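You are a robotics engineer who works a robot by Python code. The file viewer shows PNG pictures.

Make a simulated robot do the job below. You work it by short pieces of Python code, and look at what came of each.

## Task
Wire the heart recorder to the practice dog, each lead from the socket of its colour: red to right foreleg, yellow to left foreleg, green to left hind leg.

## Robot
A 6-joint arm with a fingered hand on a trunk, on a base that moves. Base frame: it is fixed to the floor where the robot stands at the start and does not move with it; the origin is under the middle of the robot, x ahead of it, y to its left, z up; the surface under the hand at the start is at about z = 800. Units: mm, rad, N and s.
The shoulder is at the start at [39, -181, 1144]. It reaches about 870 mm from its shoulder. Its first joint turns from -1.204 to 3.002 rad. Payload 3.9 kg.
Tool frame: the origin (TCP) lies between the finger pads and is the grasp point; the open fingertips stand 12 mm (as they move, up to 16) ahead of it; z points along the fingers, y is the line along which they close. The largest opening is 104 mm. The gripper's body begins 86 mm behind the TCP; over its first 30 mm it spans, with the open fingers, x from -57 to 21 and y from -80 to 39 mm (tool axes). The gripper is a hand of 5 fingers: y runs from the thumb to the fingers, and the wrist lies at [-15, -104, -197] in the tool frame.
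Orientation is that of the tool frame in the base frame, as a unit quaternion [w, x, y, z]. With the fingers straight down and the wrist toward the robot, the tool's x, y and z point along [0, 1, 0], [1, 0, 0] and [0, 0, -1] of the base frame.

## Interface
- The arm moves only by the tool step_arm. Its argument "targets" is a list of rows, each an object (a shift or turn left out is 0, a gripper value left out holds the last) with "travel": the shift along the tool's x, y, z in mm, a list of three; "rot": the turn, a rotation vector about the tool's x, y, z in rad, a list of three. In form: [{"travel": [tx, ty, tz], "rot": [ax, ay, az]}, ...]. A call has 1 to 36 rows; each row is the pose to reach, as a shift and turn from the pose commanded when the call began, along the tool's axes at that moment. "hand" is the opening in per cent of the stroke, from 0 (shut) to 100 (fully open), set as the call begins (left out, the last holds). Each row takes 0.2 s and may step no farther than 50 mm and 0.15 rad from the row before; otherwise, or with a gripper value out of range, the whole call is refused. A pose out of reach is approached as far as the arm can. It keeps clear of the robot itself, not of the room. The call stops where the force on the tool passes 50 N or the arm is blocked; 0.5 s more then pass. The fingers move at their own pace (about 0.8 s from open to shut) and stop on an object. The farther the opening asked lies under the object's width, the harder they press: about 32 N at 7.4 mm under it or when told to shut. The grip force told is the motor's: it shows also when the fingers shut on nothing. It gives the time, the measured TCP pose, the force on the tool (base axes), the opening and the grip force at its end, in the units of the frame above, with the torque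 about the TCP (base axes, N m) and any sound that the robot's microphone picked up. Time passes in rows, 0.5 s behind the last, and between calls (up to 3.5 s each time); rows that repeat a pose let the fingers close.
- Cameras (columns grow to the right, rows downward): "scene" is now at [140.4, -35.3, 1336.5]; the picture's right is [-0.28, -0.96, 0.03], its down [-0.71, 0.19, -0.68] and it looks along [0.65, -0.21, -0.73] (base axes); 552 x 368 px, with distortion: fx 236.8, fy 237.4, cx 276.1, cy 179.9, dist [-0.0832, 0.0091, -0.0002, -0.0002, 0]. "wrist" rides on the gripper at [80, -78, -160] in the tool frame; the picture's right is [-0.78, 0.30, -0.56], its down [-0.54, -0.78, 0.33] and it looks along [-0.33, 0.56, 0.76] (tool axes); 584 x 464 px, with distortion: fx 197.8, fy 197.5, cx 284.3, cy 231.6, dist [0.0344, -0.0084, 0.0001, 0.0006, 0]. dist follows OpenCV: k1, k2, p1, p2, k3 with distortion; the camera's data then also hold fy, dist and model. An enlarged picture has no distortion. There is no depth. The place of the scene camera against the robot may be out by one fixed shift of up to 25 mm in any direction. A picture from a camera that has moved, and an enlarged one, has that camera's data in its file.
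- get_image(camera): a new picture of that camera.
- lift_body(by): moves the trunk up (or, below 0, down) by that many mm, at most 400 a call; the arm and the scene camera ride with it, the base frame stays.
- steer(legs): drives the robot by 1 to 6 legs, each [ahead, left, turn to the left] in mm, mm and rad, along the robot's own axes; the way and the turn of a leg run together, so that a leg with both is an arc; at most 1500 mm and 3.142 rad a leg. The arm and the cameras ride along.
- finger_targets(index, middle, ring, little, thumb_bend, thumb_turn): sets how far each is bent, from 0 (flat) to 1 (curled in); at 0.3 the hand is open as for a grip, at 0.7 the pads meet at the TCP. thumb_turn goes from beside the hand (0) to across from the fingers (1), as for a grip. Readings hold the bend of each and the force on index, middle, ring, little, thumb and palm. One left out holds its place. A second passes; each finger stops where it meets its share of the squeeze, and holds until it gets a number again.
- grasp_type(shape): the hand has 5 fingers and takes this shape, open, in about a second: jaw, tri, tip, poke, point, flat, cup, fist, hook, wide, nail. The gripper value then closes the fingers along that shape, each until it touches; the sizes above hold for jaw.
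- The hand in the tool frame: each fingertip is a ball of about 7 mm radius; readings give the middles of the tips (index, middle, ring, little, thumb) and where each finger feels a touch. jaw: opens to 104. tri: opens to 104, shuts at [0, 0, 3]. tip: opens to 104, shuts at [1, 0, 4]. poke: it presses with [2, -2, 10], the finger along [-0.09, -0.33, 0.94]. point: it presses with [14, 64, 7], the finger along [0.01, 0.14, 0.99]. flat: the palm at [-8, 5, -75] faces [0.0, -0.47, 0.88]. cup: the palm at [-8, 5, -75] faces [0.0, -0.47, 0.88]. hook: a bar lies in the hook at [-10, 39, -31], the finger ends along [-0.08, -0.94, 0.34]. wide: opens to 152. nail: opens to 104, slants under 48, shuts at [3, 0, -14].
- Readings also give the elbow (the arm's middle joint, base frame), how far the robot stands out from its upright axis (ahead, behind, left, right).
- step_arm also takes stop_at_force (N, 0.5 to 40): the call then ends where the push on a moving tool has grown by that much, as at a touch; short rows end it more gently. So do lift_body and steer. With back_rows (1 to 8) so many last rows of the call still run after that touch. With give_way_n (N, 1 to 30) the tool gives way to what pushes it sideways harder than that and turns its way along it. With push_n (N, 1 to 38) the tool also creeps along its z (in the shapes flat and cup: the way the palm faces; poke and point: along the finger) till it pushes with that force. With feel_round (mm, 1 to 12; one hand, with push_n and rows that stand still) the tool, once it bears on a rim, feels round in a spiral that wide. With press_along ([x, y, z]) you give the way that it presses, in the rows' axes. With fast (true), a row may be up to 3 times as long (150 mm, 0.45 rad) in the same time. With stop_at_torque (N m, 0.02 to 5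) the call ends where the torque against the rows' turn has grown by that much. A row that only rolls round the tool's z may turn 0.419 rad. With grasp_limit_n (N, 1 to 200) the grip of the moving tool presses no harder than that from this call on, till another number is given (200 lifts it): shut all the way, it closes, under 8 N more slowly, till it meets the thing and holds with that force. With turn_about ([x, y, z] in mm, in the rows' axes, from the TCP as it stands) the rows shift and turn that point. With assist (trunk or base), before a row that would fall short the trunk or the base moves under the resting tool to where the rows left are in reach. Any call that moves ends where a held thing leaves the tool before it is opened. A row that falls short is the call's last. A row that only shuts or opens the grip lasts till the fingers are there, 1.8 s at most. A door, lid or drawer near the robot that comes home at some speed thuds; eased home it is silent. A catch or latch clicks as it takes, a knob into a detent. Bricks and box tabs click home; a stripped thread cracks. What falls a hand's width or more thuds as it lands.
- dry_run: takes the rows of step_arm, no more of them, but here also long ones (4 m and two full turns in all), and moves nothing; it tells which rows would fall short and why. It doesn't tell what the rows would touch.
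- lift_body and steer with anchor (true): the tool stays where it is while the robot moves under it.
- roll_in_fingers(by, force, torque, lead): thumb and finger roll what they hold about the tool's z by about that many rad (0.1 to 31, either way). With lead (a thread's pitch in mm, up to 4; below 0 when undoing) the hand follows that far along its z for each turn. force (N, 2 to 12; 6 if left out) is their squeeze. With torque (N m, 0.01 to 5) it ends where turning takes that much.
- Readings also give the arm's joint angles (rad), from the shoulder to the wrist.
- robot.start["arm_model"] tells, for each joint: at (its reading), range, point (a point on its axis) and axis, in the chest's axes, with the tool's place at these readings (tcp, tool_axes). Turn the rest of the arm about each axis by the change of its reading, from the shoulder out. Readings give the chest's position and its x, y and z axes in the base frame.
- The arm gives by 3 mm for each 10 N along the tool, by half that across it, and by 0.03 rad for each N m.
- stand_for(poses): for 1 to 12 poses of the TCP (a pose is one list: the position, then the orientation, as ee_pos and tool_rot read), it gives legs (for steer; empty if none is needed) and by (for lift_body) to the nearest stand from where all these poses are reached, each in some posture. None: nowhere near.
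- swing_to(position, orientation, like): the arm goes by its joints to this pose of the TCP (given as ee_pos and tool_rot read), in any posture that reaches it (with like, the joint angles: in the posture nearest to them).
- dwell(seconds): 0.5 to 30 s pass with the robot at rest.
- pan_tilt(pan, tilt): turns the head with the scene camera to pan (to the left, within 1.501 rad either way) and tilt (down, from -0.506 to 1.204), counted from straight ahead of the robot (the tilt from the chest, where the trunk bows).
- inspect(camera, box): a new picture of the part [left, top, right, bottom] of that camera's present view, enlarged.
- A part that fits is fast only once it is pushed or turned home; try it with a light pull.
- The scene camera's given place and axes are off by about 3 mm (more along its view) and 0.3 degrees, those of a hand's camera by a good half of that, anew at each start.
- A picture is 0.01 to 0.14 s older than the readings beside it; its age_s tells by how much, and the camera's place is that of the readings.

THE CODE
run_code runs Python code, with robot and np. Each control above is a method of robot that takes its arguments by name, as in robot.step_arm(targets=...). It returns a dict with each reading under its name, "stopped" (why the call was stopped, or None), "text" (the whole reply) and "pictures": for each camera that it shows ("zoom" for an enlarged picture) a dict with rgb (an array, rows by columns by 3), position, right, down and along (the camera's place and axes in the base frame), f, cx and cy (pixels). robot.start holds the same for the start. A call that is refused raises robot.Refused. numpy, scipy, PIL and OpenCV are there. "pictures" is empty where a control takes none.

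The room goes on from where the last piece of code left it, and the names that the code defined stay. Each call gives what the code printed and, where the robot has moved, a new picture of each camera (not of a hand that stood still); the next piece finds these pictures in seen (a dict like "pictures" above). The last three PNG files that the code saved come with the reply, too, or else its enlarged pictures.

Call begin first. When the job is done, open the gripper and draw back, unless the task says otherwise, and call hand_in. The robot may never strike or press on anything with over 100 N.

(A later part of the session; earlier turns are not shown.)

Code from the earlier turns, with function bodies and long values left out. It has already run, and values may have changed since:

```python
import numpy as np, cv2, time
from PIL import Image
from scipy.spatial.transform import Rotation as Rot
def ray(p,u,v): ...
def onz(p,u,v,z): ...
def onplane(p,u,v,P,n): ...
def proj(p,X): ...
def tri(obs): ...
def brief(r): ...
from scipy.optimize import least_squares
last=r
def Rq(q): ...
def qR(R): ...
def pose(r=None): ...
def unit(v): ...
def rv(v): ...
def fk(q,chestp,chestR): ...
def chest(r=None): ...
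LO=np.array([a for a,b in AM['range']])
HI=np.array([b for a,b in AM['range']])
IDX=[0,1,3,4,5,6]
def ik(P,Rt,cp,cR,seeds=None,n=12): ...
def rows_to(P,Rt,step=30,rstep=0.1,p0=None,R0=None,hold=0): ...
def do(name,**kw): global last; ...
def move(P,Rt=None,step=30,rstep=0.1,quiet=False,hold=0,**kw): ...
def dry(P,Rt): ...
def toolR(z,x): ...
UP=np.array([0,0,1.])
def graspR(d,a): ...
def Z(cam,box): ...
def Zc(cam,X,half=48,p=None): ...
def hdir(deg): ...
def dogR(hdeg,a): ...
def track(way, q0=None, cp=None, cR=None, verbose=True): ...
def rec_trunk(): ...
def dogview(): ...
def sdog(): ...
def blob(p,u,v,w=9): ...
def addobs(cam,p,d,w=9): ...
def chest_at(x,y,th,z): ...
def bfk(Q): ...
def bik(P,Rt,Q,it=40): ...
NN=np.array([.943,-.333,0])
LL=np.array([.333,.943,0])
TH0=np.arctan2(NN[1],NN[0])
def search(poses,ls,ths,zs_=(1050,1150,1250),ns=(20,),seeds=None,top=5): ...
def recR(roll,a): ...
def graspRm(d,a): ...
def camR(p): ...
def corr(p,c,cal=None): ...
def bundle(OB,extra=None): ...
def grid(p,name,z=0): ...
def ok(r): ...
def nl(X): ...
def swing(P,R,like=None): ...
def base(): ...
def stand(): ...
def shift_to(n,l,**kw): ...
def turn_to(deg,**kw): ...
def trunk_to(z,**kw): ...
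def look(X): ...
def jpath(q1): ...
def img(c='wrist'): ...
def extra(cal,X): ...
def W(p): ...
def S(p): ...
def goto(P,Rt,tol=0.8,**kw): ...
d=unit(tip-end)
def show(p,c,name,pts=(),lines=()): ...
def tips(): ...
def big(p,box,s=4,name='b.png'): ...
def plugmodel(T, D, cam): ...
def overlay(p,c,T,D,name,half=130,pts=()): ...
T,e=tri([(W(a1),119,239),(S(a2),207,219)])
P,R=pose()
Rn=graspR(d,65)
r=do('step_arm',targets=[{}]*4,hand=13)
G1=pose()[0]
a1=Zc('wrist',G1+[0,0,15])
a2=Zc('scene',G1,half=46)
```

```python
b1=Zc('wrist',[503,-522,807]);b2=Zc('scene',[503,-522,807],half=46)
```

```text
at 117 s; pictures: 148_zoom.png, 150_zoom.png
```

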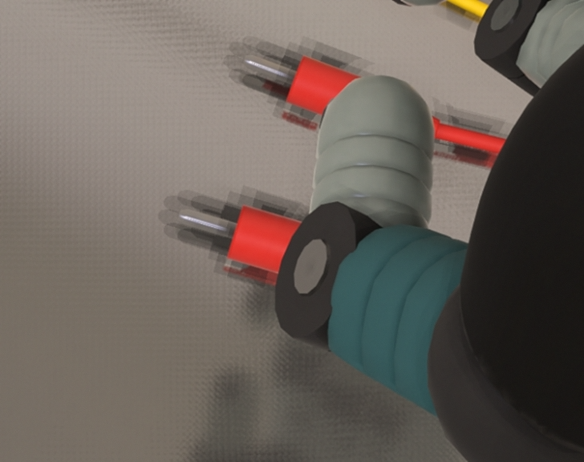

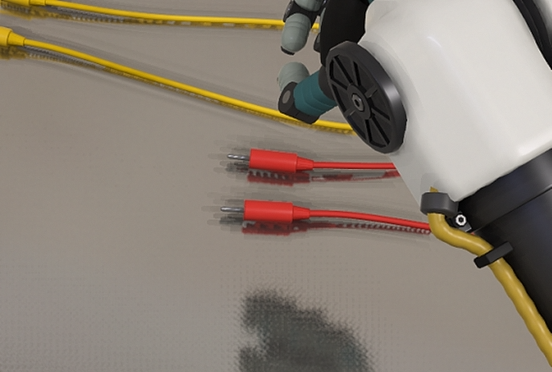

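```python
ZP=806.5
print(tri([(W(b1),177,214),(S(b2),220,209)]),onz(S(b2),220,209,ZP),onz(S(b2),310,213,ZP),onz(W(b1),177,214,ZP))
tip=onz(W(b1),177,214,ZP);d=unit(onz(S(b2),220,209,ZP)-onz(S(b2),310,213,ZP));print(d)
G=tip-30*d;Rn=graspR(d,65);PN=np.array([3,1.0,-14.]);PG=G-Rn@PN;print(PG)
r=goto(PG+[0,0,40],Rn,hand=20)
r=goto(PG+[0,0,15],Rn,step=6)
r=move(PG+[0,0,-3],Rn,step=2,stop_at_force=3)
print(tips(),last['fingertips'])
a1=Zc('wrist',G);a2=Zc('scene',G,half=46)
```

```text
(array([ 507.471, -495.753,  807.335]), [0.8, 0.8]) [ 507.828 -496.63   806.5  ] [ 502.091 -548.483  806.5  ] [ 507.946 -494.979  806.5  ]
[0.11  0.994 0.   ]
[ 504.005 -521.509  792.544]
stop None | t 118.9 pos [502.4, -521.2, 832.5] q [-0.141, 0.727, 0.652, 0.162] F [0.5, 0.6, 0.0] T [0.05, 0.02, 0.02] open 20.5 grip 0.0
   joints [0.152, 0.442, 0.0, 1.712, 0.428, -1.056, 0.682] base [-114.9, -384.6, 0.364] trunk [-355.0, 102.0] ff [0.1, 0.0, 0.1, 0.1, 0.1, 0.1]
   >> joints allow a turn about the tool's z of: [1.92, -1.92]
stop None | t 121.0 pos [503.6, -523.0, 806.2] q [-0.147, 0.727, 0.65, 0.164] F [-0.2, -0.7, -0.1] T [-0.01, -0.01, -0.02] open 20.5 grip 0.0
   joints [0.143, 0.424, 0.0, 1.642, 0.436, -0.984, 0.649] base [-114.9, -384.6, 0.364] trunk [-355.0, 102.0] ff [0.0, 0.1, 0.0, 0.1, 0.0, 0.0]
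   >> joints allow a turn about the tool's z of: [2.443, -1.745]
stop stopped in row 6: the force on the tool changed by as much as was asked; the commanded pose now lies on the row's line, as far along as the tool got | t 122.6 pos [503.9, -521.9, 801.1] q [-0.144, 0.727, 0.651, 0.165] F [-0.8, -0.9, 0.3] T [0.01, -0.03, -0.03] open 20.5 grip 0.1
   joints [0.141, 0.415, 0.0, 1.628, 0.429, -0.967, 0.642] base [-114.9, -384.6, 0.364] trunk [-355.0, 102.0] ff [0.7, 0.1, 0.0, 0.0, 0.1, 0.1]
   >> touch: [[-3.0, 37.1, -20.3], -, -, -, -]
   >> joints allow a turn about the tool's z of: [2.269, -1.745]
   >> stopped in row 6: the force on the tool changed by as much as was asked; the commanded pose now lies on the row's line, as far along as the tool got
[array([ 520.826, -528.281,  813.909]), array([ 485.173, -523.98 ,  815.63 ])] [[1.4, 17.6, -13.4], [-7.6, -4.4, -47.2], [-25.3, -6.9, -56.3], [-36.3, -7.8, -62.0], [2.5, -18.3, -15.0]]
at 123 s; pictures: scene, wrist, 157_zoom.png, 159_zoom.png
```

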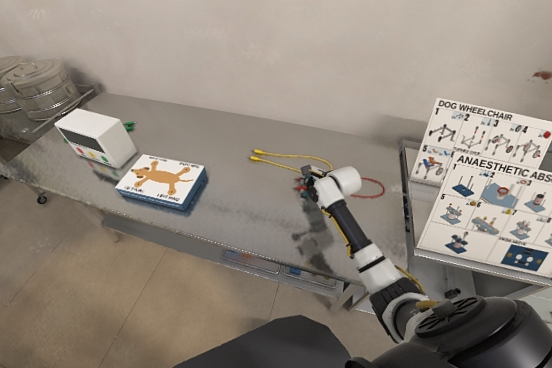

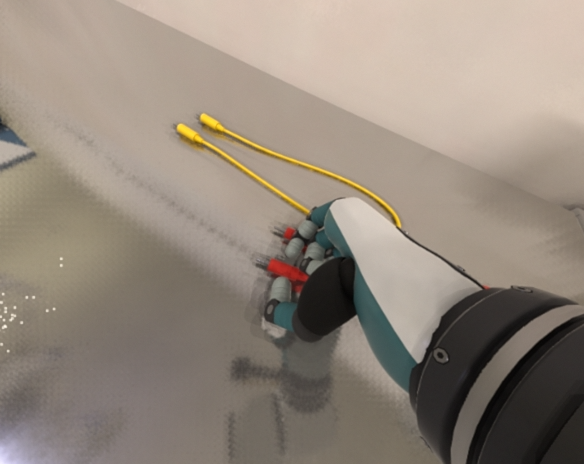

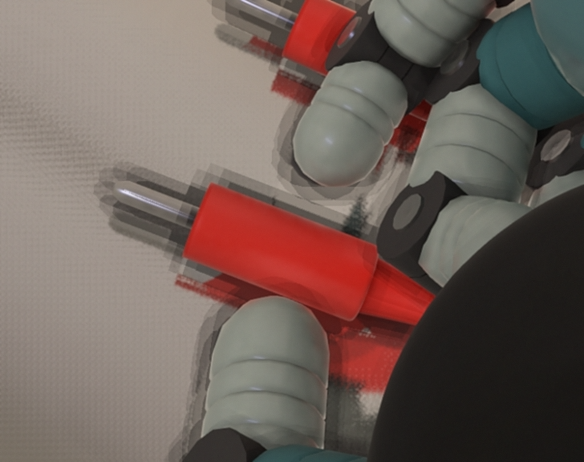

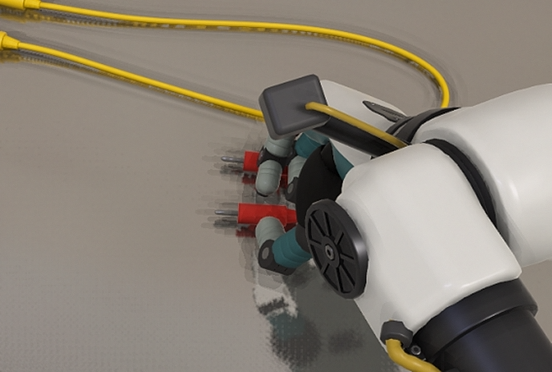

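```python
P,R=pose();yy=Rn[:,1]
r=move(P+[0,0,1.5],Rn,step=2,quiet=True)
r=move(P+[0,0,1.0]-16*yy,Rn,step=2)
dn=(Rn.T@-UP).tolist()
r=move(PG+[0,0,-3]-16*yy,Rn,step=1.5,stop_at_force=3)
print(tips(),last['fingertips'])
G1=G-12*yy
a1=Zc('wrist',G1);a2=Zc('scene',G1,half=46)
```

```text
stop None | t 125.1 pos [488.2, -518.3, 802.3] q [-0.145, 0.728, 0.651, 0.16] F [0.5, -0.2, 0.4] T [0.05, 0.02, 0.01] open 21.0 grip 0.1
   joints [0.099, 0.41, 0.0, 1.688, 0.407, -0.993, 0.67] base [-114.9, -384.6, 0.364] trunk [-355.0, 102.0] ff [0.0, 0.0, 0.0, 0.0, 0.0, 0.0]
   >> joints allow a turn about the tool's z of: [2.443, -1.92]
stop stopped in row 9: the force on the tool changed by as much as was asked; the commanded pose now lies on the row's line, as far along as the tool got | t 127.5 pos [488.8, -520.9, 793.8] q [-0.144, 0.728, 0.651, 0.162] F [0.2, -0.1, 0.0] T [-0.01, -0.01, 0.05] open 21.1 grip 0.1
   joints [0.096, 0.405, 0.0, 1.665, 0.405, -0.963, 0.658] base [-114.9, -384.6, 0.364] trunk [-355.0, 102.0] ff [0.2, 0.0, 0.0, 0.1, 0.1, 0.0]
   >> joints allow a turn about the tool's z of: [2.443, -1.92]
   >> stopped in row 9: the force on the tool changed by as much as was asked; the commanded pose now lies on the row's line, as far along as the tool got
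[array([ 505.783, -527.235,  806.556]), array([ 470.141, -522.91 ,  808.426])] [[1.4, 17.6, -13.4], [-7.6, -4.4, -47.2], [-25.3, -6.9, -56.3], [-36.3, -7.8, -62.0], [2.5, -18.3, -15.0]]
at 128 s; pictures: scene, wrist, 165_zoom.png, 167_zoom.png
```

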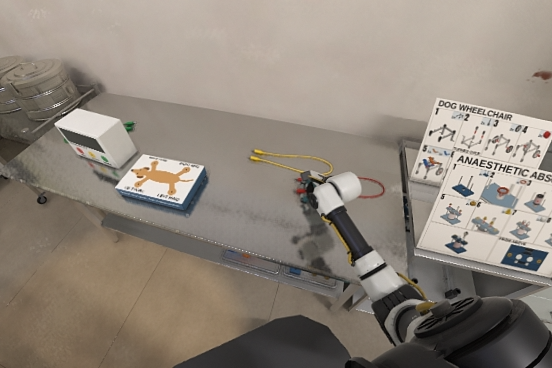

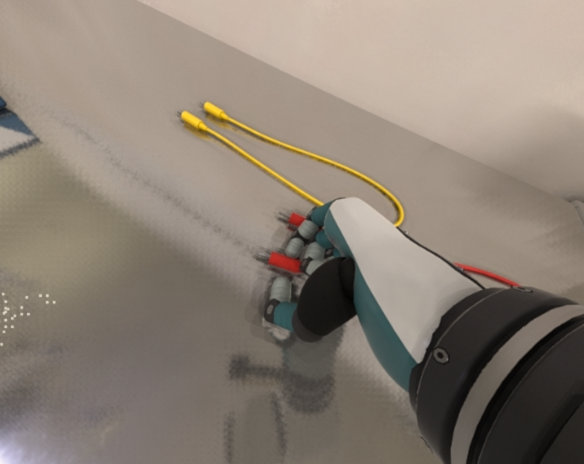

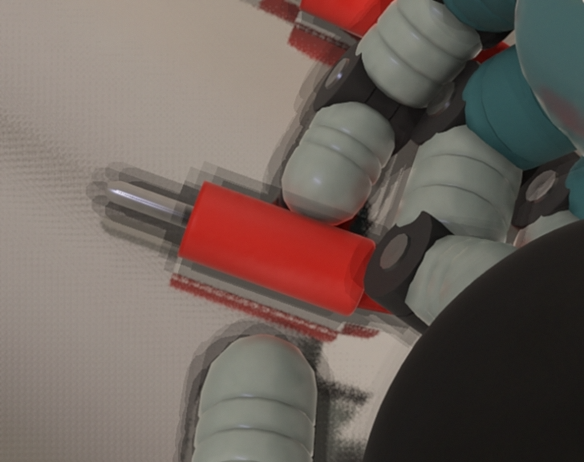

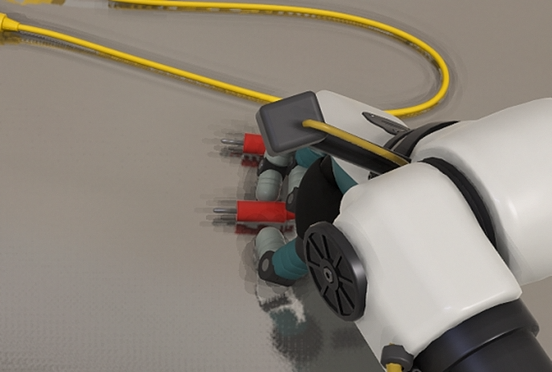

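```python
r=do('step_arm',targets=[{}]*6,push_n=2,press_along=dn);brief(r)
r=do('step_arm',targets=[{}]*10,hand=0,grasp_limit_n=6);brief(r);print(tips(),last['fingertips'])
r=do('step_arm',targets=[{}]*6,hand=0,grasp_limit_n=14);brief(r);print(tips(),last['fingertips'])
a1=Zc('wrist',G1);a2=Zc('scene',G1,half=46)
```

```text
stop None | t 128.8 pos [488.6, -521.0, 793.8] q [-0.143, 0.727, 0.652, 0.161] F [-0.8, 0.7, 2.9] T [0.01, 0.06, -0.01] open 21.0 grip 0.0
   joints [0.096, 0.407, 0.0, 1.665, 0.405, -0.962, 0.658] base [-114.9, -384.6, 0.364] trunk [-355.0, 102.0] ff [0.3, 0.0, 0.0, 0.0, 2.5, 0.0]
   >> mean force: [0.24, 0.04, 2.52]
   >> touch: [-, -, -, -, [-2.4, -19.4, -6.6]]
   >> joints allow a turn about the tool's z of: [2.443, -1.745]
stop None | t 131.1 pos [487.8, -520.3, 792.1] q [-0.143, 0.727, 0.652, 0.161] F [-0.7, 0.2, 1.4] T [-0.02, 0.0, -0.02] open 8.4 grip 3.1
   joints [0.096, 0.405, 0.0, 1.665, 0.405, -0.962, 0.658] base [-114.9, -384.6, 0.364] trunk [-355.0, 102.0] ff [3.1, 0.1, 0.0, 0.0, 3.0, 0.1]
   >> mean force: [-0.27, -0.15, 1.74]
   >> touch: [[2.2, 5.6, -11.7], -, -, -, [3.3, -7.6, -14.3]]
   >> joints allow a turn about the tool's z of: [2.443, -1.745]
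[array([ 496.856, -524.617,  805.908]), array([ 474.352, -522.497,  806.364])] [[2.8, 9.5, -13.9], [-7.6, -3.6, -53.0], [-24.5, -6.0, -60.8], [-36.0, -7.1, -66.9], [2.7, -13.1, -14.5]]
stop None | t 132.3 pos [488.0, -520.3, 792.1] q [-0.143, 0.727, 0.652, 0.161] F [-0.7, 0.6, 0.5] T [-0.03, -0.01, -0.01] open 7.8 grip 6.8
   joints [0.096, 0.405, 0.0, 1.663, 0.405, -0.962, 0.658] base [-114.9, -384.6, 0.364] trunk [-355.0, 102.0] ff [5.6, 0.0, 0.1, 0.0, 5.2, 0.1]
   >> mean force: [0.05, -0.16, 1.04]
   >> touch: [[3.1, 4.4, -12.5], -, -, -, [3.0, -7.1, -14.6]]
   >> joints allow a turn about the tool's z of: [2.443, -1.745]
[array([ 498.691, -524.382,  806.212]), array([ 474.356, -523.349,  807.285])] [[3.3, 11.1, -14.0], [-8.4, -1.3, -58.1], [-25.2, -3.8, -65.1], [-36.7, -6.7, -69.9], [2.3, -13.2, -15.7]]
at 132 s; pictures: scene, wrist, 173_zoom.png, 175_zoom.png
```

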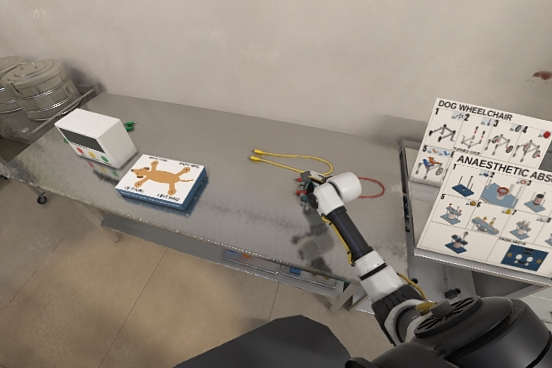

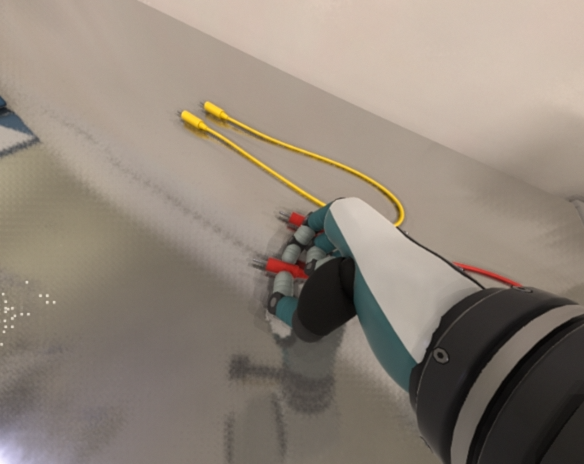

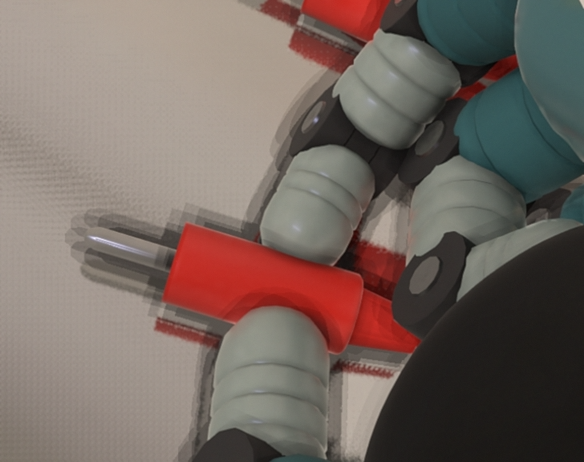

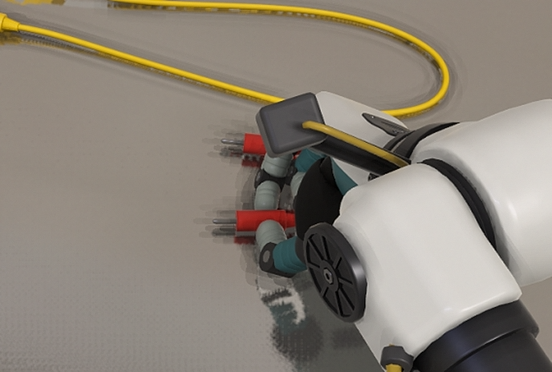

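```python
P,R=pose()
r=move(P+[0,0,5],Rn,step=2)
for gl in [22,32]:
    r=do('step_arm',targets=[{}]*8,hand=0,grasp_limit_n=gl);brief(r);print(last['fingertips'])
    if not ok(r): break
a1=Zc('wrist',G1);a2=Zc('scene',G1,half=46)
```

```text
stop None | t 133.4 pos [488.6, -520.7, 798.5] q [-0.143, 0.727, 0.652, 0.161] F [-0.3, 0.6, 0.1] T [-0.02, 0.04, 0.0] open 7.4 grip 5.5
   joints [0.096, 0.412, 0.0, 1.679, 0.407, -0.974, 0.665] base [-114.9, -384.6, 0.364] trunk [-355.0, 102.0] ff [4.8, 0.0, 0.1, 0.0, 4.9, 0.1]
   >> touch: [[3.3, 5.0, -13.0], -, -, -, [2.6, -7.2, -14.7]]
   >> joints allow a turn about the tool's z of: [2.443, -1.92]
stop None | t 135.1 pos [488.5, -520.6, 798.3] q [-0.143, 0.727, 0.652, 0.161] F [0.1, -0.1, -0.4] T [0.0, 0.01, -0.03] open 5.8 grip 10.1
   joints [0.096, 0.412, 0.0, 1.677, 0.407, -0.974, 0.665] base [-114.9, -384.6, 0.364] trunk [-355.0, 102.0] ff [8.5, 0.0, 0.1, 0.0, 8.6, 0.0]
   >> mean force: [0.01, -0.06, -0.18]
   >> touch: [[3.6, 4.9, -13.4], -, -, -, [3.5, -7.1, -14.9]]
   >> joints allow a turn about the tool's z of: [2.443, -1.92]
[[4.0, 8.5, -13.5], [-8.4, -1.3, -58.1], [-25.2, -3.8, -65.1], [-36.7, -6.7, -69.9], [1.8, -12.0, -14.7]]
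stop None | t 136.8 pos [488.5, -520.6, 798.3] q [-0.143, 0.727, 0.652, 0.161] F [-0.4, 1.2, 0.9] T [0.02, -0.03, -0.02] open 5.7 grip 14.8
   joints [0.096, 0.412, 0.0, 1.677, 0.407, -0.974, 0.665] base [-114.9, -384.6, 0.364] trunk [-355.0, 102.0] ff [12.3, 0.1, 0.0, 0.0, 12.2, 0.1]
   >> mean force: [-0.08, -0.07, -0.26]
   >> touch: [[3.8, 4.7, -13.3], -, -, -, [2.9, -6.7, -12.9]]
   >> joints allow a turn about the tool's z of: [2.443, -1.92]
[[4.0, 8.5, -13.5], [-7.7, -2.6, -59.2], [-25.2, -3.8, -65.1], [-36.7, -6.7, -69.9], [1.8, -12.0, -14.7]]
at 137 s; pictures: scene, wrist, 181_zoom.png, 183_zoom.png
```

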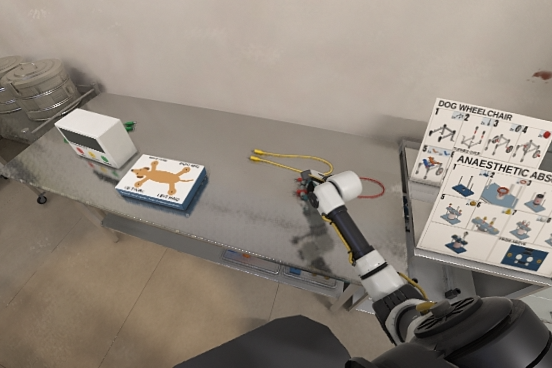

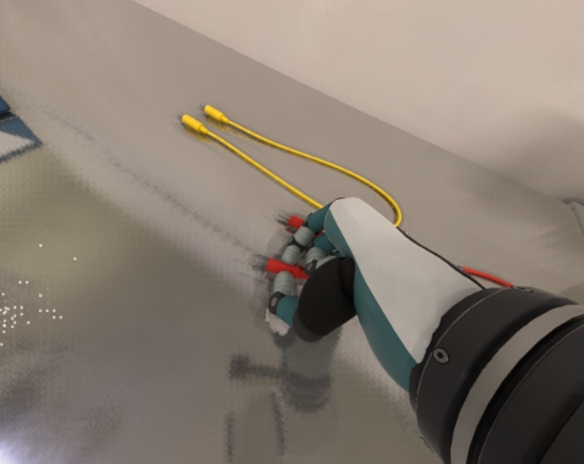

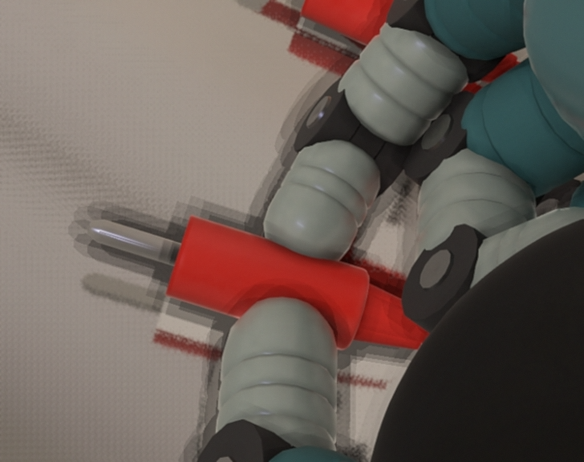

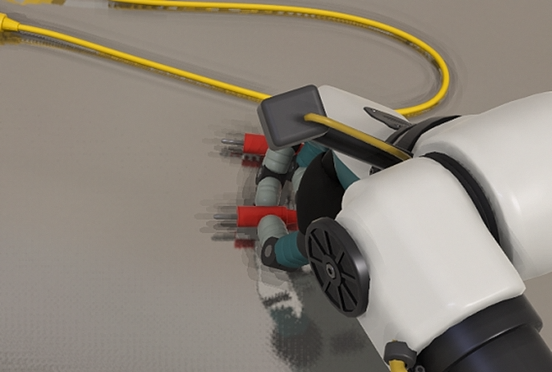

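```python
P,R=pose()
Rl=graspR(LL,65);PL=NN*530+LL*-90+UP*ZP-Rl@PN
way=[(P+[0,0,30],Rn),(PL+[0,0,35],Rl),(PL+[0,0,3],Rl)]
q=track(way)
if q is not None:
    r=move(*way[0],step=8)
    if ok(r): r=move(*way[1],step=14)
    a1=Zc('wrist',pose()[0]);
```

```text
[ 488. -521.  828.] q [ 0.1    0.457  0.     1.744  0.438 -1.035  0.704] margin 0.77 jump 0.03 low elbow 954
[ 470. -258.  828.] q [ 0.342 -0.369  0.     1.411 -0.557 -0.997  0.953] margin 0.03 jump 0.13 low elbow 931
[ 470. -258.  796.] q [ 0.33  -0.344  0.     1.321 -0.567 -0.907  1.009] margin 0.05 jump 0.05 low elbow 962
stop None | t 138.0 pos [488.4, -520.8, 827.4] q [-0.143, 0.727, 0.652, 0.161] F [-1.1, 0.5, -0.2] T [-0.01, -0.01, 0.0] open 5.7 grip 14.5
   joints [0.096, 0.449, 0.0, 1.761, 0.419, -1.047, 0.71] base [-114.9, -384.6, 0.364] trunk [-355.0, 102.0] ff [12.2, 0.0, 0.0, 0.0, 12.1, 0.0]
   >> touch: [[3.3, 4.2, -12.7], -, -, -, [2.3, -7.5, -12.6]]
   >> joints allow a turn about the tool's z of: [1.745, -2.094]
stop None | t 141.8 pos [477.4, -345.8, 828.4] q [-0.136, 0.777, 0.591, 0.171] F [-0.1, -0.3, -0.3] T [0.0, 0.02, -0.02] open 5.6 grip 14.0
   joints [0.267, -0.159, 0.0, 1.623, -0.241, -1.107, 0.778] base [-114.9, -384.6, 0.364] trunk [-355.0, 102.0] ff [12.5, 0.0, 0.0, 0.0, 12.3, 0.1]
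   >> touch: [[2.8, 3.7, -12.8], -, -, -, [4.3, -7.1, -13.3]]
   >> out of reach, approached as far as the arm can: row 13 (row 13: the arm would meet the robot's body; short by 4.0 mm and 0.0 rad)
   >> joints allow a turn about the tool's z of: [0.0, -3.491]
at 142 s; pictures: scene, wrist, 188_zoom.png
```

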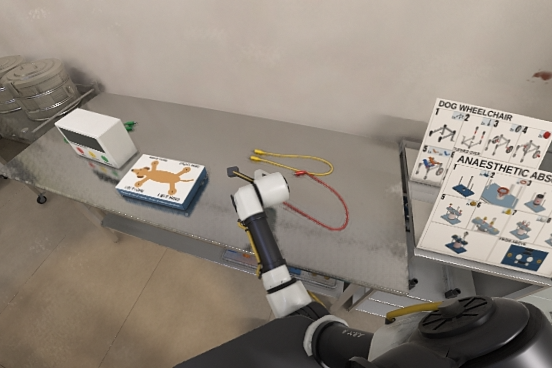

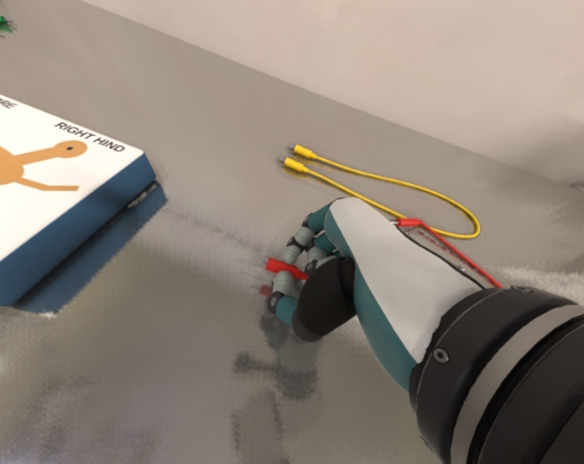

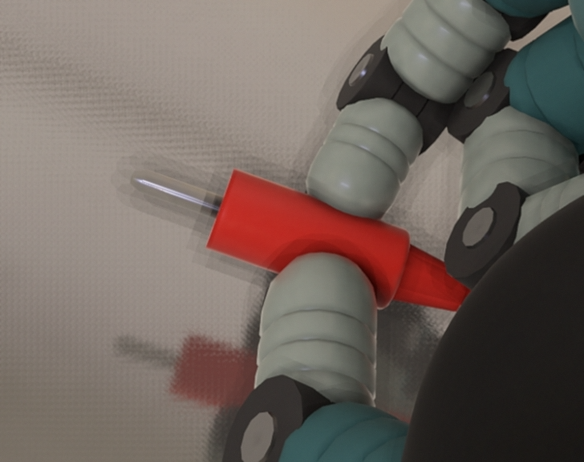

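```python
c1=Z('scene',[230,135,370,240]);c2=Z('wrist',[375,185,495,280])
```

```text
at 142 s; pictures: 190_zoom.png, 191_zoom.png
```

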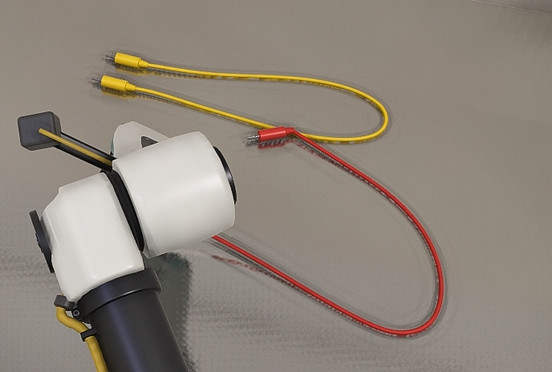

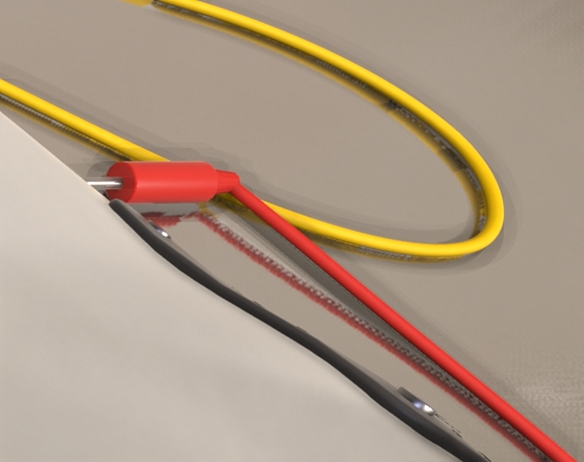

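```python
LO[1]=-0.15
Dt=unit([.906,0,.423]);Tt=np.array([30.5,-1,-.8])
RFp=np.array([620.1,-2.7,843.2]);LFp=np.array([525,27,843.2]);LHp=np.array([485.8,-96.7,843.8])
def dogpose(H,h,up=0):
    R=dogR(h,65);return (H+UP*up-R@Tt,R)
LS=range(-600,1001,50);THS=range(-40,101,10)
for h in [-75,-60,-45,-30,-20]:
    print('h',h);search([dogpose(RFp,h,-13),dogpose(RFp,h,60)],LS,THS,zs_=(1150,1250,1330),top=4)
```

```text
h -75
  0.66 (20, 700, 0, 1150) [ 0.19  0.63  0.    1.71  0.06 -0.65 -0.68] [ 0.25  0.75  0.    1.85  0.17 -0.82 -0.67] elbow z [885, 913]
  0.66 (20, 800, -10, 1150) [ 0.54  0.51  0.    1.39  0.47 -0.61 -1.28] [ 0.6   0.57  0.    1.51  0.47 -0.79 -1.21] elbow z [897, 915]
  0.61 (20, 750, 0, 1150) [ 0.2   0.75  0.    1.61  0.18 -0.54 -0.69] [ 0.22  0.89  0.    1.74  0.28 -0.69 -0.64] elbow z [909, 944]
  0.61 (20, 850, -10, 1150) [ 0.62  0.58  0.    1.23  0.67 -0.57 -1.46] [ 0.67  0.64  0.    1.35  0.63 -0.73 -1.35] elbow z [922, 939]
h -60
  0.70 (20, 750, -10, 1150) [ 0.47  0.58  0.    1.52  0.85 -0.69 -1.58] [ 0.53  0.64  0.    1.63  0.81 -0.82 -1.44] elbow z [899, 918]
  0.63 (20, 700, -10, 1150) [ 0.42  0.48  0.    1.65  0.66 -0.73 -1.46] [ 0.49  0.53  0.    1.76  0.65 -0.89 -1.35] elbow z [876, 895]
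  0.60 (20, 800, -10, 1150) [ 0.55  0.65  0.    1.36  1.06 -0.68 -1.76] [ 0.6   0.71  0.    1.47  0.99 -0.8  -1.59] elbow z [923, 941]
  0.58 (20, 300, 50, 1330) [-0.47  0.43  0.    1.61 -1.06 -0.84  0.56] [-0.55  0.56  0.    1.89 -0.84 -1.01  0.39] elbow z [1051, 1078]
h -45
  0.69 (20, 700, -10, 1150) [ 0.46  0.62  0.    1.57  1.2  -0.8  -1.86] [ 0.52  0.69  0.    1.68  1.14 -0.9  -1.69] elbow z [906, 926]
  0.67 (20, 650, -10, 1150) [ 0.4   0.52  0.    1.7   1.01 -0.83 -1.74] [ 0.48  0.58  0.    1.81  0.97 -0.94 -1.58] elbow z [882, 901]
  0.66 (20, -200, 100, 1330) [-0.03  0.51  0.    1.14 -0.79 -1.17  0.58] [-0.11  0.62  0.    1.43 -0.62 -1.35  0.44] elbow z [1042, 1061]
  0.65 (20, -300, 100, 1250) [ 0.29  0.52  0.    1.05 -0.76 -1.2   0.36] [ 0.27  0.6   0.    1.28 -0.64 -1.35  0.19] elbow z [980, 992]
h -30
  0.75 (20, 650, -10, 1150) [ 0.5   0.63  0.    1.54  1.44 -0.99 -2.11] [ 0.56  0.69  0.    1.65  1.41 -1.05 -1.92] elbow z [911, 931]
  0.75 (20, -300, 100, 1250) [ 0.09  0.6   0.    1.25 -0.67 -1.02  0.3 ] [ 0.06  0.71  0.    1.48 -0.49 -1.19  0.17] elbow z [980, 1002]
  0.73 (20, -200, 100, 1330) [-0.21  0.58  0.    1.27 -0.81 -0.97  0.61] [-0.32  0.73  0.    1.56 -0.59 -1.15  0.49] elbow z [1055, 1089]
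  0.69 (20, 700, -10, 1150) [ 0.59  0.68  0.    1.34  1.57 -1.04 -2.25] [ 0.64  0.75  0.    1.47  1.54 -1.09 -2.07] elbow z [934, 954]
h -20
  0.73 (20, -300, 100, 1250) [-0.03  0.67  0.    1.34 -0.62 -0.88  0.31] [-0.09  0.83  0.    1.57 -0.41 -1.05  0.22] elbow z [991, 1026]
  0.72 (20, 600, -10, 1150) [ 0.53  0.57  0.    1.55  1.49 -1.13 -2.19] [ 0.59  0.63  0.    1.66  1.48 -1.18 -2.01] elbow z [905, 925]
  0.71 (20, -200, 90, 1250) [-0.15  0.6   0.    1.56 -0.67 -0.86  0.22] [-0.19  0.75  0.    1.79 -0.47 -1.05  0.14] elbow z [976, 1008]
  0.69 (20, -350, 100, 1250) [ 0.18  0.6   0.    1.12 -0.69 -0.79  0.24] [ 0.15  0.7   0.    1.37 -0.48 -0.96  0.06] elbow z [985, 1003]
at 142 s; pictures: none, as the robot has not moved
```

```python
def chest_st(st): return chest_at(*(NN*st[0]+LL*st[1])[:2],TH0+np.radians(st[2]),st[3])
def sim(steps,st=None,q=None,verbose=True):
    st=np.array(stand() if st is None else st,float);q=np.array(last['joint angles'] if q is None else q,float)
    cp,cR=chest_st(st);p0,R0,_=fk(q,cp,cR);worst=9
    for s in steps:
        st1,P,Rt=st,p0,R0
        if s[0]=='arm': P,Rt=np.array(s[1],float),s[2]
        else:
            st1=np.array(s[1],float)
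            if s[0]=='ride':
                ca,Ra=chest_st(np.r_[st[:3],1200]);cb,Rb=chest_st(np.r_[st1[:3],1200]);M=Rb@Ra.T;P=cb+M@(p0-ca)+UP*(st1[3]-st[3]);Rt=M@R0
        w=Rot.from_matrix(R0.T@Rt).as_rotvec();n=int(max(2,np.linalg.norm(P-p0)/25,np.linalg.norm(w)/.08,abs(st1[2]-st[2])/3,np.abs((st1-st)[[0,1,3]]).max()/25))
        if s[0]=='ride': n=1
        m=9;sm=9;jump=0;el=9e9
        for k in range(1,n+1):
            cp,cR=chest_st(st+(st1-st)*k/n)
            Q,e,sv,ps=bik((cR.T@(p0+(P-p0)*k/n-cp))[None],(cR.T@R0@rv(w*k/n))[None],q[None],it=12)
            if e[0]>.004:
                if verbose: print(s[0],'FAIL',k,'/',n,Q[0])
                return None
            jump=max(jump,np.abs(Q[0]-q).max());q=Q[0];m=min(m,np.minimum(q-LO,HI-q)[IDX].min());sm=min(sm,sv[0]);E=cR@ps[0,2]+cp
            if E@NN>290: el=min(el,E[2])
        worst=min(worst,m,sm*2.5)
        if verbose: print(s[0],st1,'tcp',nl(P),'q',q.round(2),'margin %.2f sv %.2f jump %.2f'%(m,sm,jump),'elbow',nl(E),'lowest over table',round(min(el,9999)))
        st,p0,R0=st1,P,Rt
    return worst
def slerp(Ra,Rb,s): return Ra@rv(Rot.from_matrix(Ra.T@Rb).as_rotvec()*s)
P,R=pose();Pd,Rd=dogpose(RFp,-28,70)
steps=[('arm',[490,-380,920],R),('anchor',[20,-400,65,1250]),('arm',[530,-280,950],slerp(R,Rd,.45)),('anchor',[20,-400,95,1250]),('arm',[560,-180,960],slerp(R,Rd,.8)),('anchor',[20,-270,95,1250]),('arm',Pd,Rd),('arm',dogpose(RFp,-28,-13)[0],Rd)]
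sim(steps)
```

```text
arm [  19.7 -400.9   40.3 1251.1] tcp [ 589. -195.  920.] q [ 0.38 -0.06  0.    1.79 -0.13 -1.39  0.76] margin 0.02 sv 0.43 jump 0.10 elbow [ 248. -425.  951.] lowest over table 9999
anchor [  20. -400.   65. 1250.] tcp [ 589. -195.  920.] q [-0.29  0.98  0.    2.14  0.24 -1.21  1.8 ] margin 0.17 sv 0.12 jump 0.28 elbow [ 430. -604. 1067.] lowest over table 945
arm [  20. -400.   65. 1250.] tcp [593. -88. 950.] q [ 0.33  0.18  0.    1.8  -0.42 -1.35  0.36] margin 0.33 sv 0.17 jump 0.22 elbow [ 300. -373.  949.] lowest over table 948
anchor FAIL 7 / 10 [-0.263  0.942  0.     2.1   -0.006 -1.548  1.18 ]
at 142 s; pictures: none, as the robot has not moved
```

```python
rng=np.random.default_rng(1)
def mk(x):
    return [('arm',[x[0],x[1],930],slerp(R,Rd,x[2])),('anchor',[20,-400,x[3],1250]),('arm',[x[4],x[5],950],slerp(R,Rd,x[6])),('anchor',[20,-400,x[7],1250]),
            ('arm',[x[8],x[9],950],slerp(R,Rd,x[10])),('anchor',[20,-400,95,1250]),('arm',[600,-100,940],slerp(R,Rd,x[11])),('anchor',[20,-290,95,1250]),('arm',Pd,Rd)]
lo_=np.array([480,-450,0,50,520,-330,.2,70,520,-220,.5,.7]);hi_=np.array([600,-330,.3,70,620,-180,.7,90,620,-80,1,1])
best=(-1,None);t0=time.time()
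while time.time()-t0<25:
    x=lo_+(hi_-lo_)*rng.random(12) if best[1] is None or rng.random()<.3 else np.clip(best[1]+(hi_-lo_)*.2*rng.standard_normal(12),lo_,hi_)
    w=sim(mk(x),verbose=False)
    if w is not None and w>best[0]: best=(w,x)
print(best);steps=mk(best[1]);sim(steps)
```

```text
(np.float64(0.052909537854970906), array([ 517.175, -450.   ,    0.   ,   58.948,  543.974, -230.299,    0.2  ,   80.668,  570.082, -209.22 ,    0.9  ,    1.   ]))
arm [  19.7 -400.9   40.3 1251.1] tcp [ 638. -252.  930.] q [ 0.38  0.2   0.    1.8   0.12 -1.39  0.82] margin 0.05 sv 0.42 jump 0.08 elbow [ 302. -491.  958.] lowest over table 958
anchor [  20.    -400.      58.948 1250.   ] tcp [ 638. -252.  930.] q [-0.35  1.2   0.    2.06  0.39 -0.99  1.83] margin 0.45 sv 0.06 jump 0.38 elbow [ 442. -652. 1130.] lowest over table 958
arm [  20.    -400.      58.948 1250.   ] tcp [590. -36. 950.] q [ 0.55  0.01  0.    1.57 -0.39 -1.36  0.7 ] margin 0.16 sv 0.19 jump 0.38 elbow [ 288. -320.  978.] lowest over table 957
anchor [  20.    -400.      80.668 1250.   ] tcp [590. -36. 950.] q [ 0.08  0.75  0.    1.93  0.04 -1.51  1.3 ] margin 0.24 sv 0.23 jump 0.16 elbow [ 433. -408. 1011.] lowest over table 966
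arm [  20.    -400.      80.668 1250.   ] tcp [607.  -7. 950.] q [ 0.19  0.41  0.    1.69 -0.56 -1.14 -0.07] margin 0.50 sv 0.25 jump 0.11 elbow [ 347. -357.  956.] lowest over table 956
anchor [  20. -400.   95. 1250.] tcp [607.  -7. 950.] q [-0.39  1.07  0.    1.89 -0.25 -1.36  0.64] margin 0.62 sv 0.11 jump 0.29 elbow [ 493. -378. 1094.] lowest over table 968
arm [  20. -400.   95. 1250.] tcp [599. 106. 940.] q [ 0.21  0.58  0.    1.44 -0.57 -1.11  0.01] margin 0.71 sv 0.23 jump 0.27 elbow [ 376. -273.  985.] lowest over table 985
anchor [  20. -290.   95. 1250.] tcp [599. 106. 940.] q [-0.33  0.92  0.    1.85 -0.4  -1.29  0.37] margin 0.66 sv 0.19 jump 0.16 elbow [ 467. -275. 1053.] lowest over table 989
arm [  20. -290.   95. 1250.] tcp [599. 203. 941.] q [ 0.15  0.61  0.    1.5  -0.54 -1.13  0.03] margin 0.76 sv 0.28 jump 0.19 elbow [ 385. -177.  986.] lowest over table 986
at 142 s; pictures: none, as the robot has not moved
```

```python
def coord(P0,R0,P1,R1,sts,fr,frR=None):
    out=[];frR=frR or fr
    for s,f,g in zip(sts,fr,frR):
        if s is not None: out.append(('anchor',s))
        out.append(('arm',np.array(P0)+(np.array(P1)-np.array(P0))*f,slerp(R0,R1,g)))
    return out
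P0=np.array([500,-400,920.])
sts=[[20,-400,a,1250] for a in (50,60,70,80,90)]+[[20,-400,95,1250],[20,-290,95,1250]]
steps=[('arm',P0,R)]+coord(P0,R,Pd,Rd,sts,[.15,.3,.45,.6,.72,.85,1],[.15,.35,.55,.75,.9,1,1])
sim(steps)
```

```text
arm [  19.7 -400.9   40.3 1251.1] tcp [ 605. -211.  920.] q [ 0.38  0.02  0.    1.79 -0.06 -1.39  0.77] margin 0.03 sv 0.43 jump 0.07 elbow [ 265. -444.  951.] lowest over table 9999
anchor [  20. -400.   50. 1250.] tcp [ 605. -211.  920.] q [ 0.22  0.31  0.    1.94  0.08 -1.4   1.03] margin 0.26 sv 0.36 jump 0.11 elbow [ 307. -502.  947.] lowest over table 945
arm [  20. -400.   50. 1250.] tcp [ 604. -149.  923.] q [ 0.39  0.05  0.    1.75 -0.22 -1.35  0.66] margin 0.20 sv 0.39 jump 0.14 elbow [ 278. -405.  952.] lowest over table 945
anchor [  20. -400.   60. 1250.] tcp [ 604. -149.  923.] q [ 0.22  0.35  0.    1.9  -0.08 -1.4   0.91] margin 0.29 sv 0.36 jump 0.11 elbow [ 330. -458.  951.] lowest over table 947
arm [  20. -400.   60. 1250.] tcp [603. -87. 926.] q [ 0.39  0.1   0.    1.68 -0.4  -1.28  0.48] margin 0.25 sv 0.39 jump 0.13 elbow [ 289. -367.  954.] lowest over table 949
anchor [  20. -400.   70. 1250.] tcp [603. -87. 926.] q [ 0.22  0.39  0.    1.83 -0.25 -1.38  0.71] margin 0.34 sv 0.38 jump 0.11 elbow [ 348. -409.  956.] lowest over table 951
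arm [  20. -400.   70. 1250.] tcp [602. -25. 929.] q [ 0.39  0.18  0.    1.58 -0.53 -1.21  0.31] margin 0.33 sv 0.41 jump 0.12 elbow [ 305. -333.  957.] lowest over table 953
anchor [  20. -400.   80. 1250.] tcp [602. -25. 929.] q [ 0.19  0.48  0.    1.74 -0.37 -1.33  0.53] margin 0.42 sv 0.38 jump 0.11 elbow [ 368. -365.  966.] lowest over table 956
arm [  20. -400.   80. 1250.] tcp [601.  37. 932.] q [ 0.37  0.31  0.    1.48 -0.61 -1.14  0.15] margin 0.46 sv 0.39 jump 0.11 elbow [ 325. -300.  963.] lowest over table 962
anchor [  20. -400.   90. 1250.] tcp [601.  37. 932.] q [ 0.14  0.6   0.    1.63 -0.43 -1.28  0.38] margin 0.54 sv 0.36 jump 0.11 elbow [ 391. -324.  983.] lowest over table 965
arm [  20. -400.   90. 1250.] tcp [601.  87. 935.] q [ 0.29  0.48  0.    1.43 -0.59 -1.11  0.08] margin 0.63 sv 0.37 jump 0.11 elbow [ 356. -277.  975.] lowest over table 975
anchor [  20. -400.   95. 1250.] tcp [601.  87. 935.] q [ 0.16  0.63  0.    1.51 -0.49 -1.19  0.19] margin 0.70 sv 0.36 jump 0.08 elbow [ 389. -285.  989.] lowest over table 981
arm [  20. -400.   95. 1250.] tcp [600. 141. 937.] q [ 0.35  0.52  0.    1.27 -0.63 -1.03 -0.02] margin 0.67 sv 0.34 jump 0.12 elbow [ 356. -235.  988.] lowest over table 986
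anchor [  20. -290.   95. 1250.] tcp [600. 141. 937.] q [-0.13  0.77  0.    1.72 -0.46 -1.22  0.2 ] margin 0.72 sv 0.29 jump 0.13 elbow [ 431. -244. 1012.] lowest over table 984
arm [  20. -290.   95. 1250.] tcp [599. 203. 941.] q [ 0.15  0.61  0.    1.5  -0.54 -1.13  0.03] margin 0.76 sv 0.34 jump 0.15 elbow [ 385. -177.  986.] lowest over table 986
at 142 s; pictures: none, as the robot has not moved
```

```python
def line(r,tag=''):
    print(tag,'stop',r['stopped'],'pos',r['ee_pos'],'F',r['force'],'ff',r['finger forces'][0],r['finger forces'][4],'q',np.round(r['joint angles'],2),'stand',stand(),[l for l in r['text'].split('\n') if 'out of reach' in l or 'sound' in l or 'heard' in l or 'short' in l])
def to_stand(s,anchor=True):
    st=stand();r=None;kw={'anchor':True} if anchor else {}
    if abs(s[2]-st[2])>.8:
        r=do('steer',legs=[[0.,0.,float(np.radians(s[2]-st[2]))]],**kw)
        if not ok(r): return r
    b,th=base();dd=rv([0,0,-th])@(NN*s[0]+LL*s[1]-b)
    if np.linalg.norm(dd)>12:
        r=do('steer',legs=[[float(dd[0]),float(dd[1]),0.]],**kw)
        if not ok(r): return r
    if abs(s[3]-stand()[3])>12: r=do('lift_body',by=float(s[3]-stand()[3]),**kw)
    return r or last
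def run(steps,holding=True,step=20,rstep=.08):
    for s in steps:
        r=move(s[1],s[2],step=step,rstep=rstep,quiet=True) if s[0]=='arm' else to_stand(s[1],s[0]=='anchor')
        line(r,s[0])
        if not ok(r) or (holding and r['finger forces'][0]<3): print('ABORT');print(r['text']);return False
    return True
run(steps)
r=look([600,-150,820])
a1=Zc('wrist',pose()[0]+[0,0,-15]);a2=Zc('scene',pose()[0]+[0,0,-15],half=46)
```

```text
arm stop None pos [499.1, -399.8, 919.3] F [0.2, -0.1, -0.3] ff 12.6 12.1 q [ 0.37  0.01  0.    1.82 -0.07 -1.4   0.76] stand [  19.7 -400.9   40.3 1251.1] []
anchor stop None pos [498.6, -400.0, 919.3] F [0.5, 0.4, -1.0] ff 12.5 12.1 q [ 0.21  0.3   0.    1.96  0.07 -1.42  1.02] stand [  21.7 -400.5   49.7 1250.5] []
arm stop None pos [520.4, -340.8, 923.2] F [0.5, -1.0, 0.4] ff 12.5 12.1 q [ 0.38  0.04  0.    1.77 -0.24 -1.35  0.64] stand [  21.7 -400.5   49.7 1250. ] []
anchor stop None pos [519.9, -341.7, 923.1] F [-0.6, 0.4, -0.5] ff 12.4 12.0 q [ 0.21  0.34  0.    1.93 -0.1  -1.42  0.91] stand [  25.7 -398.1   60.5 1250.6] []
arm stop None pos [538.5, -282.1, 927.8] F [-0.5, 0.3, -0.4] ff 12.4 11.7 q [ 0.38  0.09  0.    1.7  -0.41 -1.29  0.47] stand [  25.7 -398.1   60.5 1250. ] []
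anchor stop None pos [538.3, -280.8, 927.9] F [-0.2, 0.4, -0.1] ff 13.6 13.7 q [ 0.22  0.36  0.    1.84 -0.28 -1.4   0.69] stand [  23.  -398.5   69.7 1250.4] []
arm stop None pos [559.2, -223.3, 928.9] F [0.2, -0.4, 1.1] ff 13.8 13.8 q [ 0.39  0.17  0.    1.59 -0.55 -1.22  0.3 ] stand [  23.  -398.5   69.7 1250.9] []
anchor stop None pos [560.8, -224.8, 929.3] F [0.6, -0.4, -0.1] ff 13.9 13.7 q [ 0.19  0.47  0.    1.75 -0.38 -1.35  0.52] stand [  23.3 -402.4   79.9 1250. ] []
arm stop None pos [578.5, -165.4, 932.3] F [-1.6, -0.4, -0.8] ff 13.9 13.6 q [ 0.37  0.29  0.    1.49 -0.63 -1.15  0.14] stand [  23.3 -402.4   79.9 1250.7] []
anchor stop None pos [577.6, -163.5, 932.8] F [-0.2, 0.3, 0.3] ff 13.0 12.3 q [ 0.14  0.6   0.    1.65 -0.44 -1.3   0.37] stand [  25.6 -406.    90.4 1250.1] []
arm stop None pos [597.7, -117.2, 935.5] F [0.6, -0.3, -0.3] ff 13.2 12.8 q [ 0.29  0.48  0.    1.44 -0.59 -1.13  0.07] stand [  25.7 -406.1   90.3 1250.2] []
anchor stop None pos [597.4, -116.7, 935.7] F [0.2, 0.9, -0.2] ff 13.2 12.9 q [ 0.17  0.62  0.    1.52 -0.5  -1.2   0.18] stand [  25.6 -401.9   95.1 1251.1] []
arm stop None pos [612.3, -67.4, 936.2] F [-0.8, -0.6, -0.3] ff 13.2 12.8 q [ 0.35  0.51  0.    1.29 -0.64 -1.05 -0.02] stand [  25.6 -402.    95.1 1251.2] []
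anchor stop None pos [612.9, -70.7, 937.3] F [-0.6, -0.1, -0.1] ff 13.2 13.0 q [-0.14  0.79  0.    1.74 -0.45 -1.24  0.21] stand [  17.1 -293.9   95.1 1251.5] []
arm stop None pos [631.2, -6.6, 939.1] F [-0.1, 0.3, 0.1] ff 12.1 12.1 q [ 0.16  0.61  0.    1.5  -0.55 -1.14  0.02] stand [  17.1 -293.9   95.1 1250. ] []
at 170 s; pictures: scene, wrist, 209_zoom.png, 211_zoom.png
```

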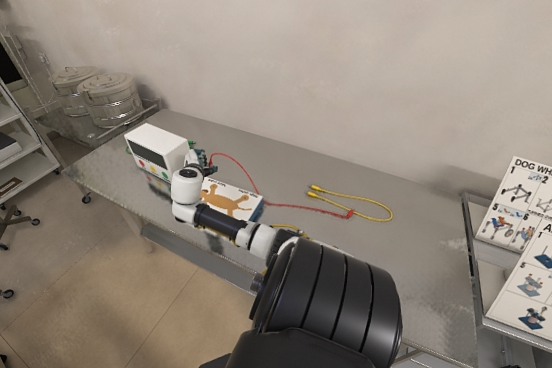

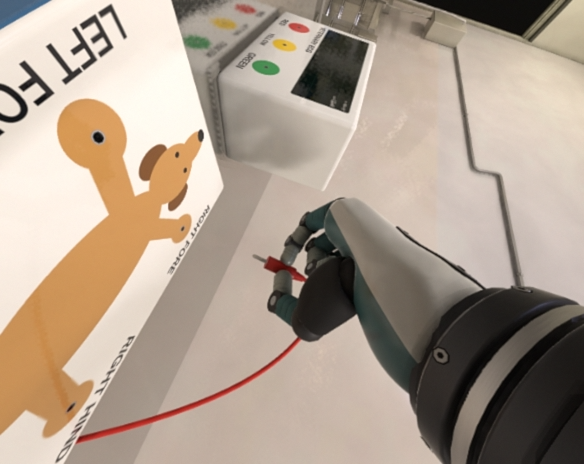

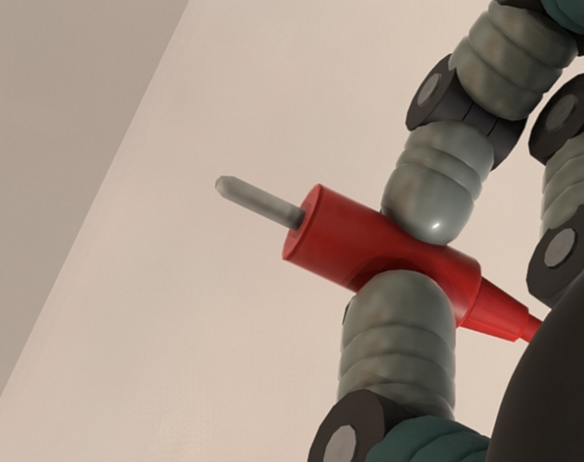

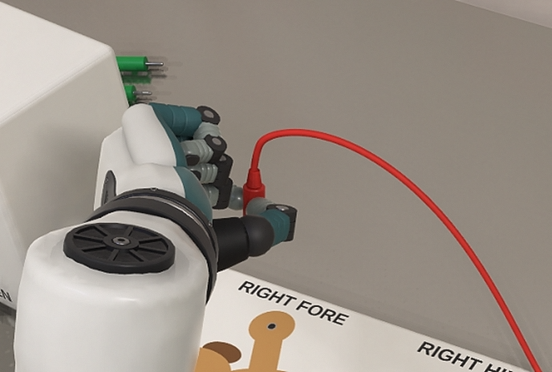

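```python
def fitplug(obs,pinch=True,prior=None):
    # obs: (corrected picture, s along the plug from the tip, u, v, sigma in mm)
    P,R=pose()
    c=np.mean([last['fingertips'][0],last['fingertips'][4]],0)
    def un(x): return x[:3],unit([np.cos(x[4])*np.sin(x[3]),np.sin(x[4]),np.cos(x[4])*np.cos(x[3])])
    def f(x):
        T,D=un(x);res=[]
        for p,s,u,v,sg in obs:
            X=P+R@(T-s*D);res+=list((proj(p,X)-[u,v])/p['f']*np.linalg.norm(X-p['position'])/sg)
        if pinch:
            e=(c+[0,.5,.5])-T;res+=list((e-D*(e@D))/1.0)
        return np.array(res)
    o=least_squares(f,np.r_[Tt,1.2,0]);T,D=un(o.x)
    print('tip',T,'dir',D,'a %.1f side %.1f'%(np.degrees(o.x[3]),np.degrees(o.x[4])),'pinch s %.1f'%((T-c)@D),'res',o.fun.round(1))
    return T,D
Tt,Dt=fitplug([(W(a1),0,216,181,.3),(W(a1),13.3,302,221,.4),(W(a1),51.5,527,325,.4),(S(a2),51.5,254,170,1.2),(S(a2),41.5,253,187,1.2)])
P,R=pose();print(P+R@Tt,R@Dt)
overlay(a1,'w',P+R@Tt,R@Dt,'a1.png',half=190,pts=tips());overlay(a2,'s',P+R@Tt,R@Dt,'a2.png',half=90,pts=tips())
print('RF by scene',onz(S(a2),*blob(a2,272,326,8),843.2))
b1=Zc('wrist',RFp)
```

```text
tip [34.327 -1.55  -6.539] dir [ 0.986 -0.016  0.164] a 80.6 side -0.9 pinch s 30.8 res [ 1.3  0.6 -0.5  0.3 -2.4  1.5 -4.5  0.5 -4.2 -0.1  0.3 -0.8 -1.7]
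[612.465   1.621 910.858] [-0.244  0.114 -0.963]
RF by scene [618.192  -2.65  843.2  ]
at 170 s; pictures: a1.png, a2.png
```

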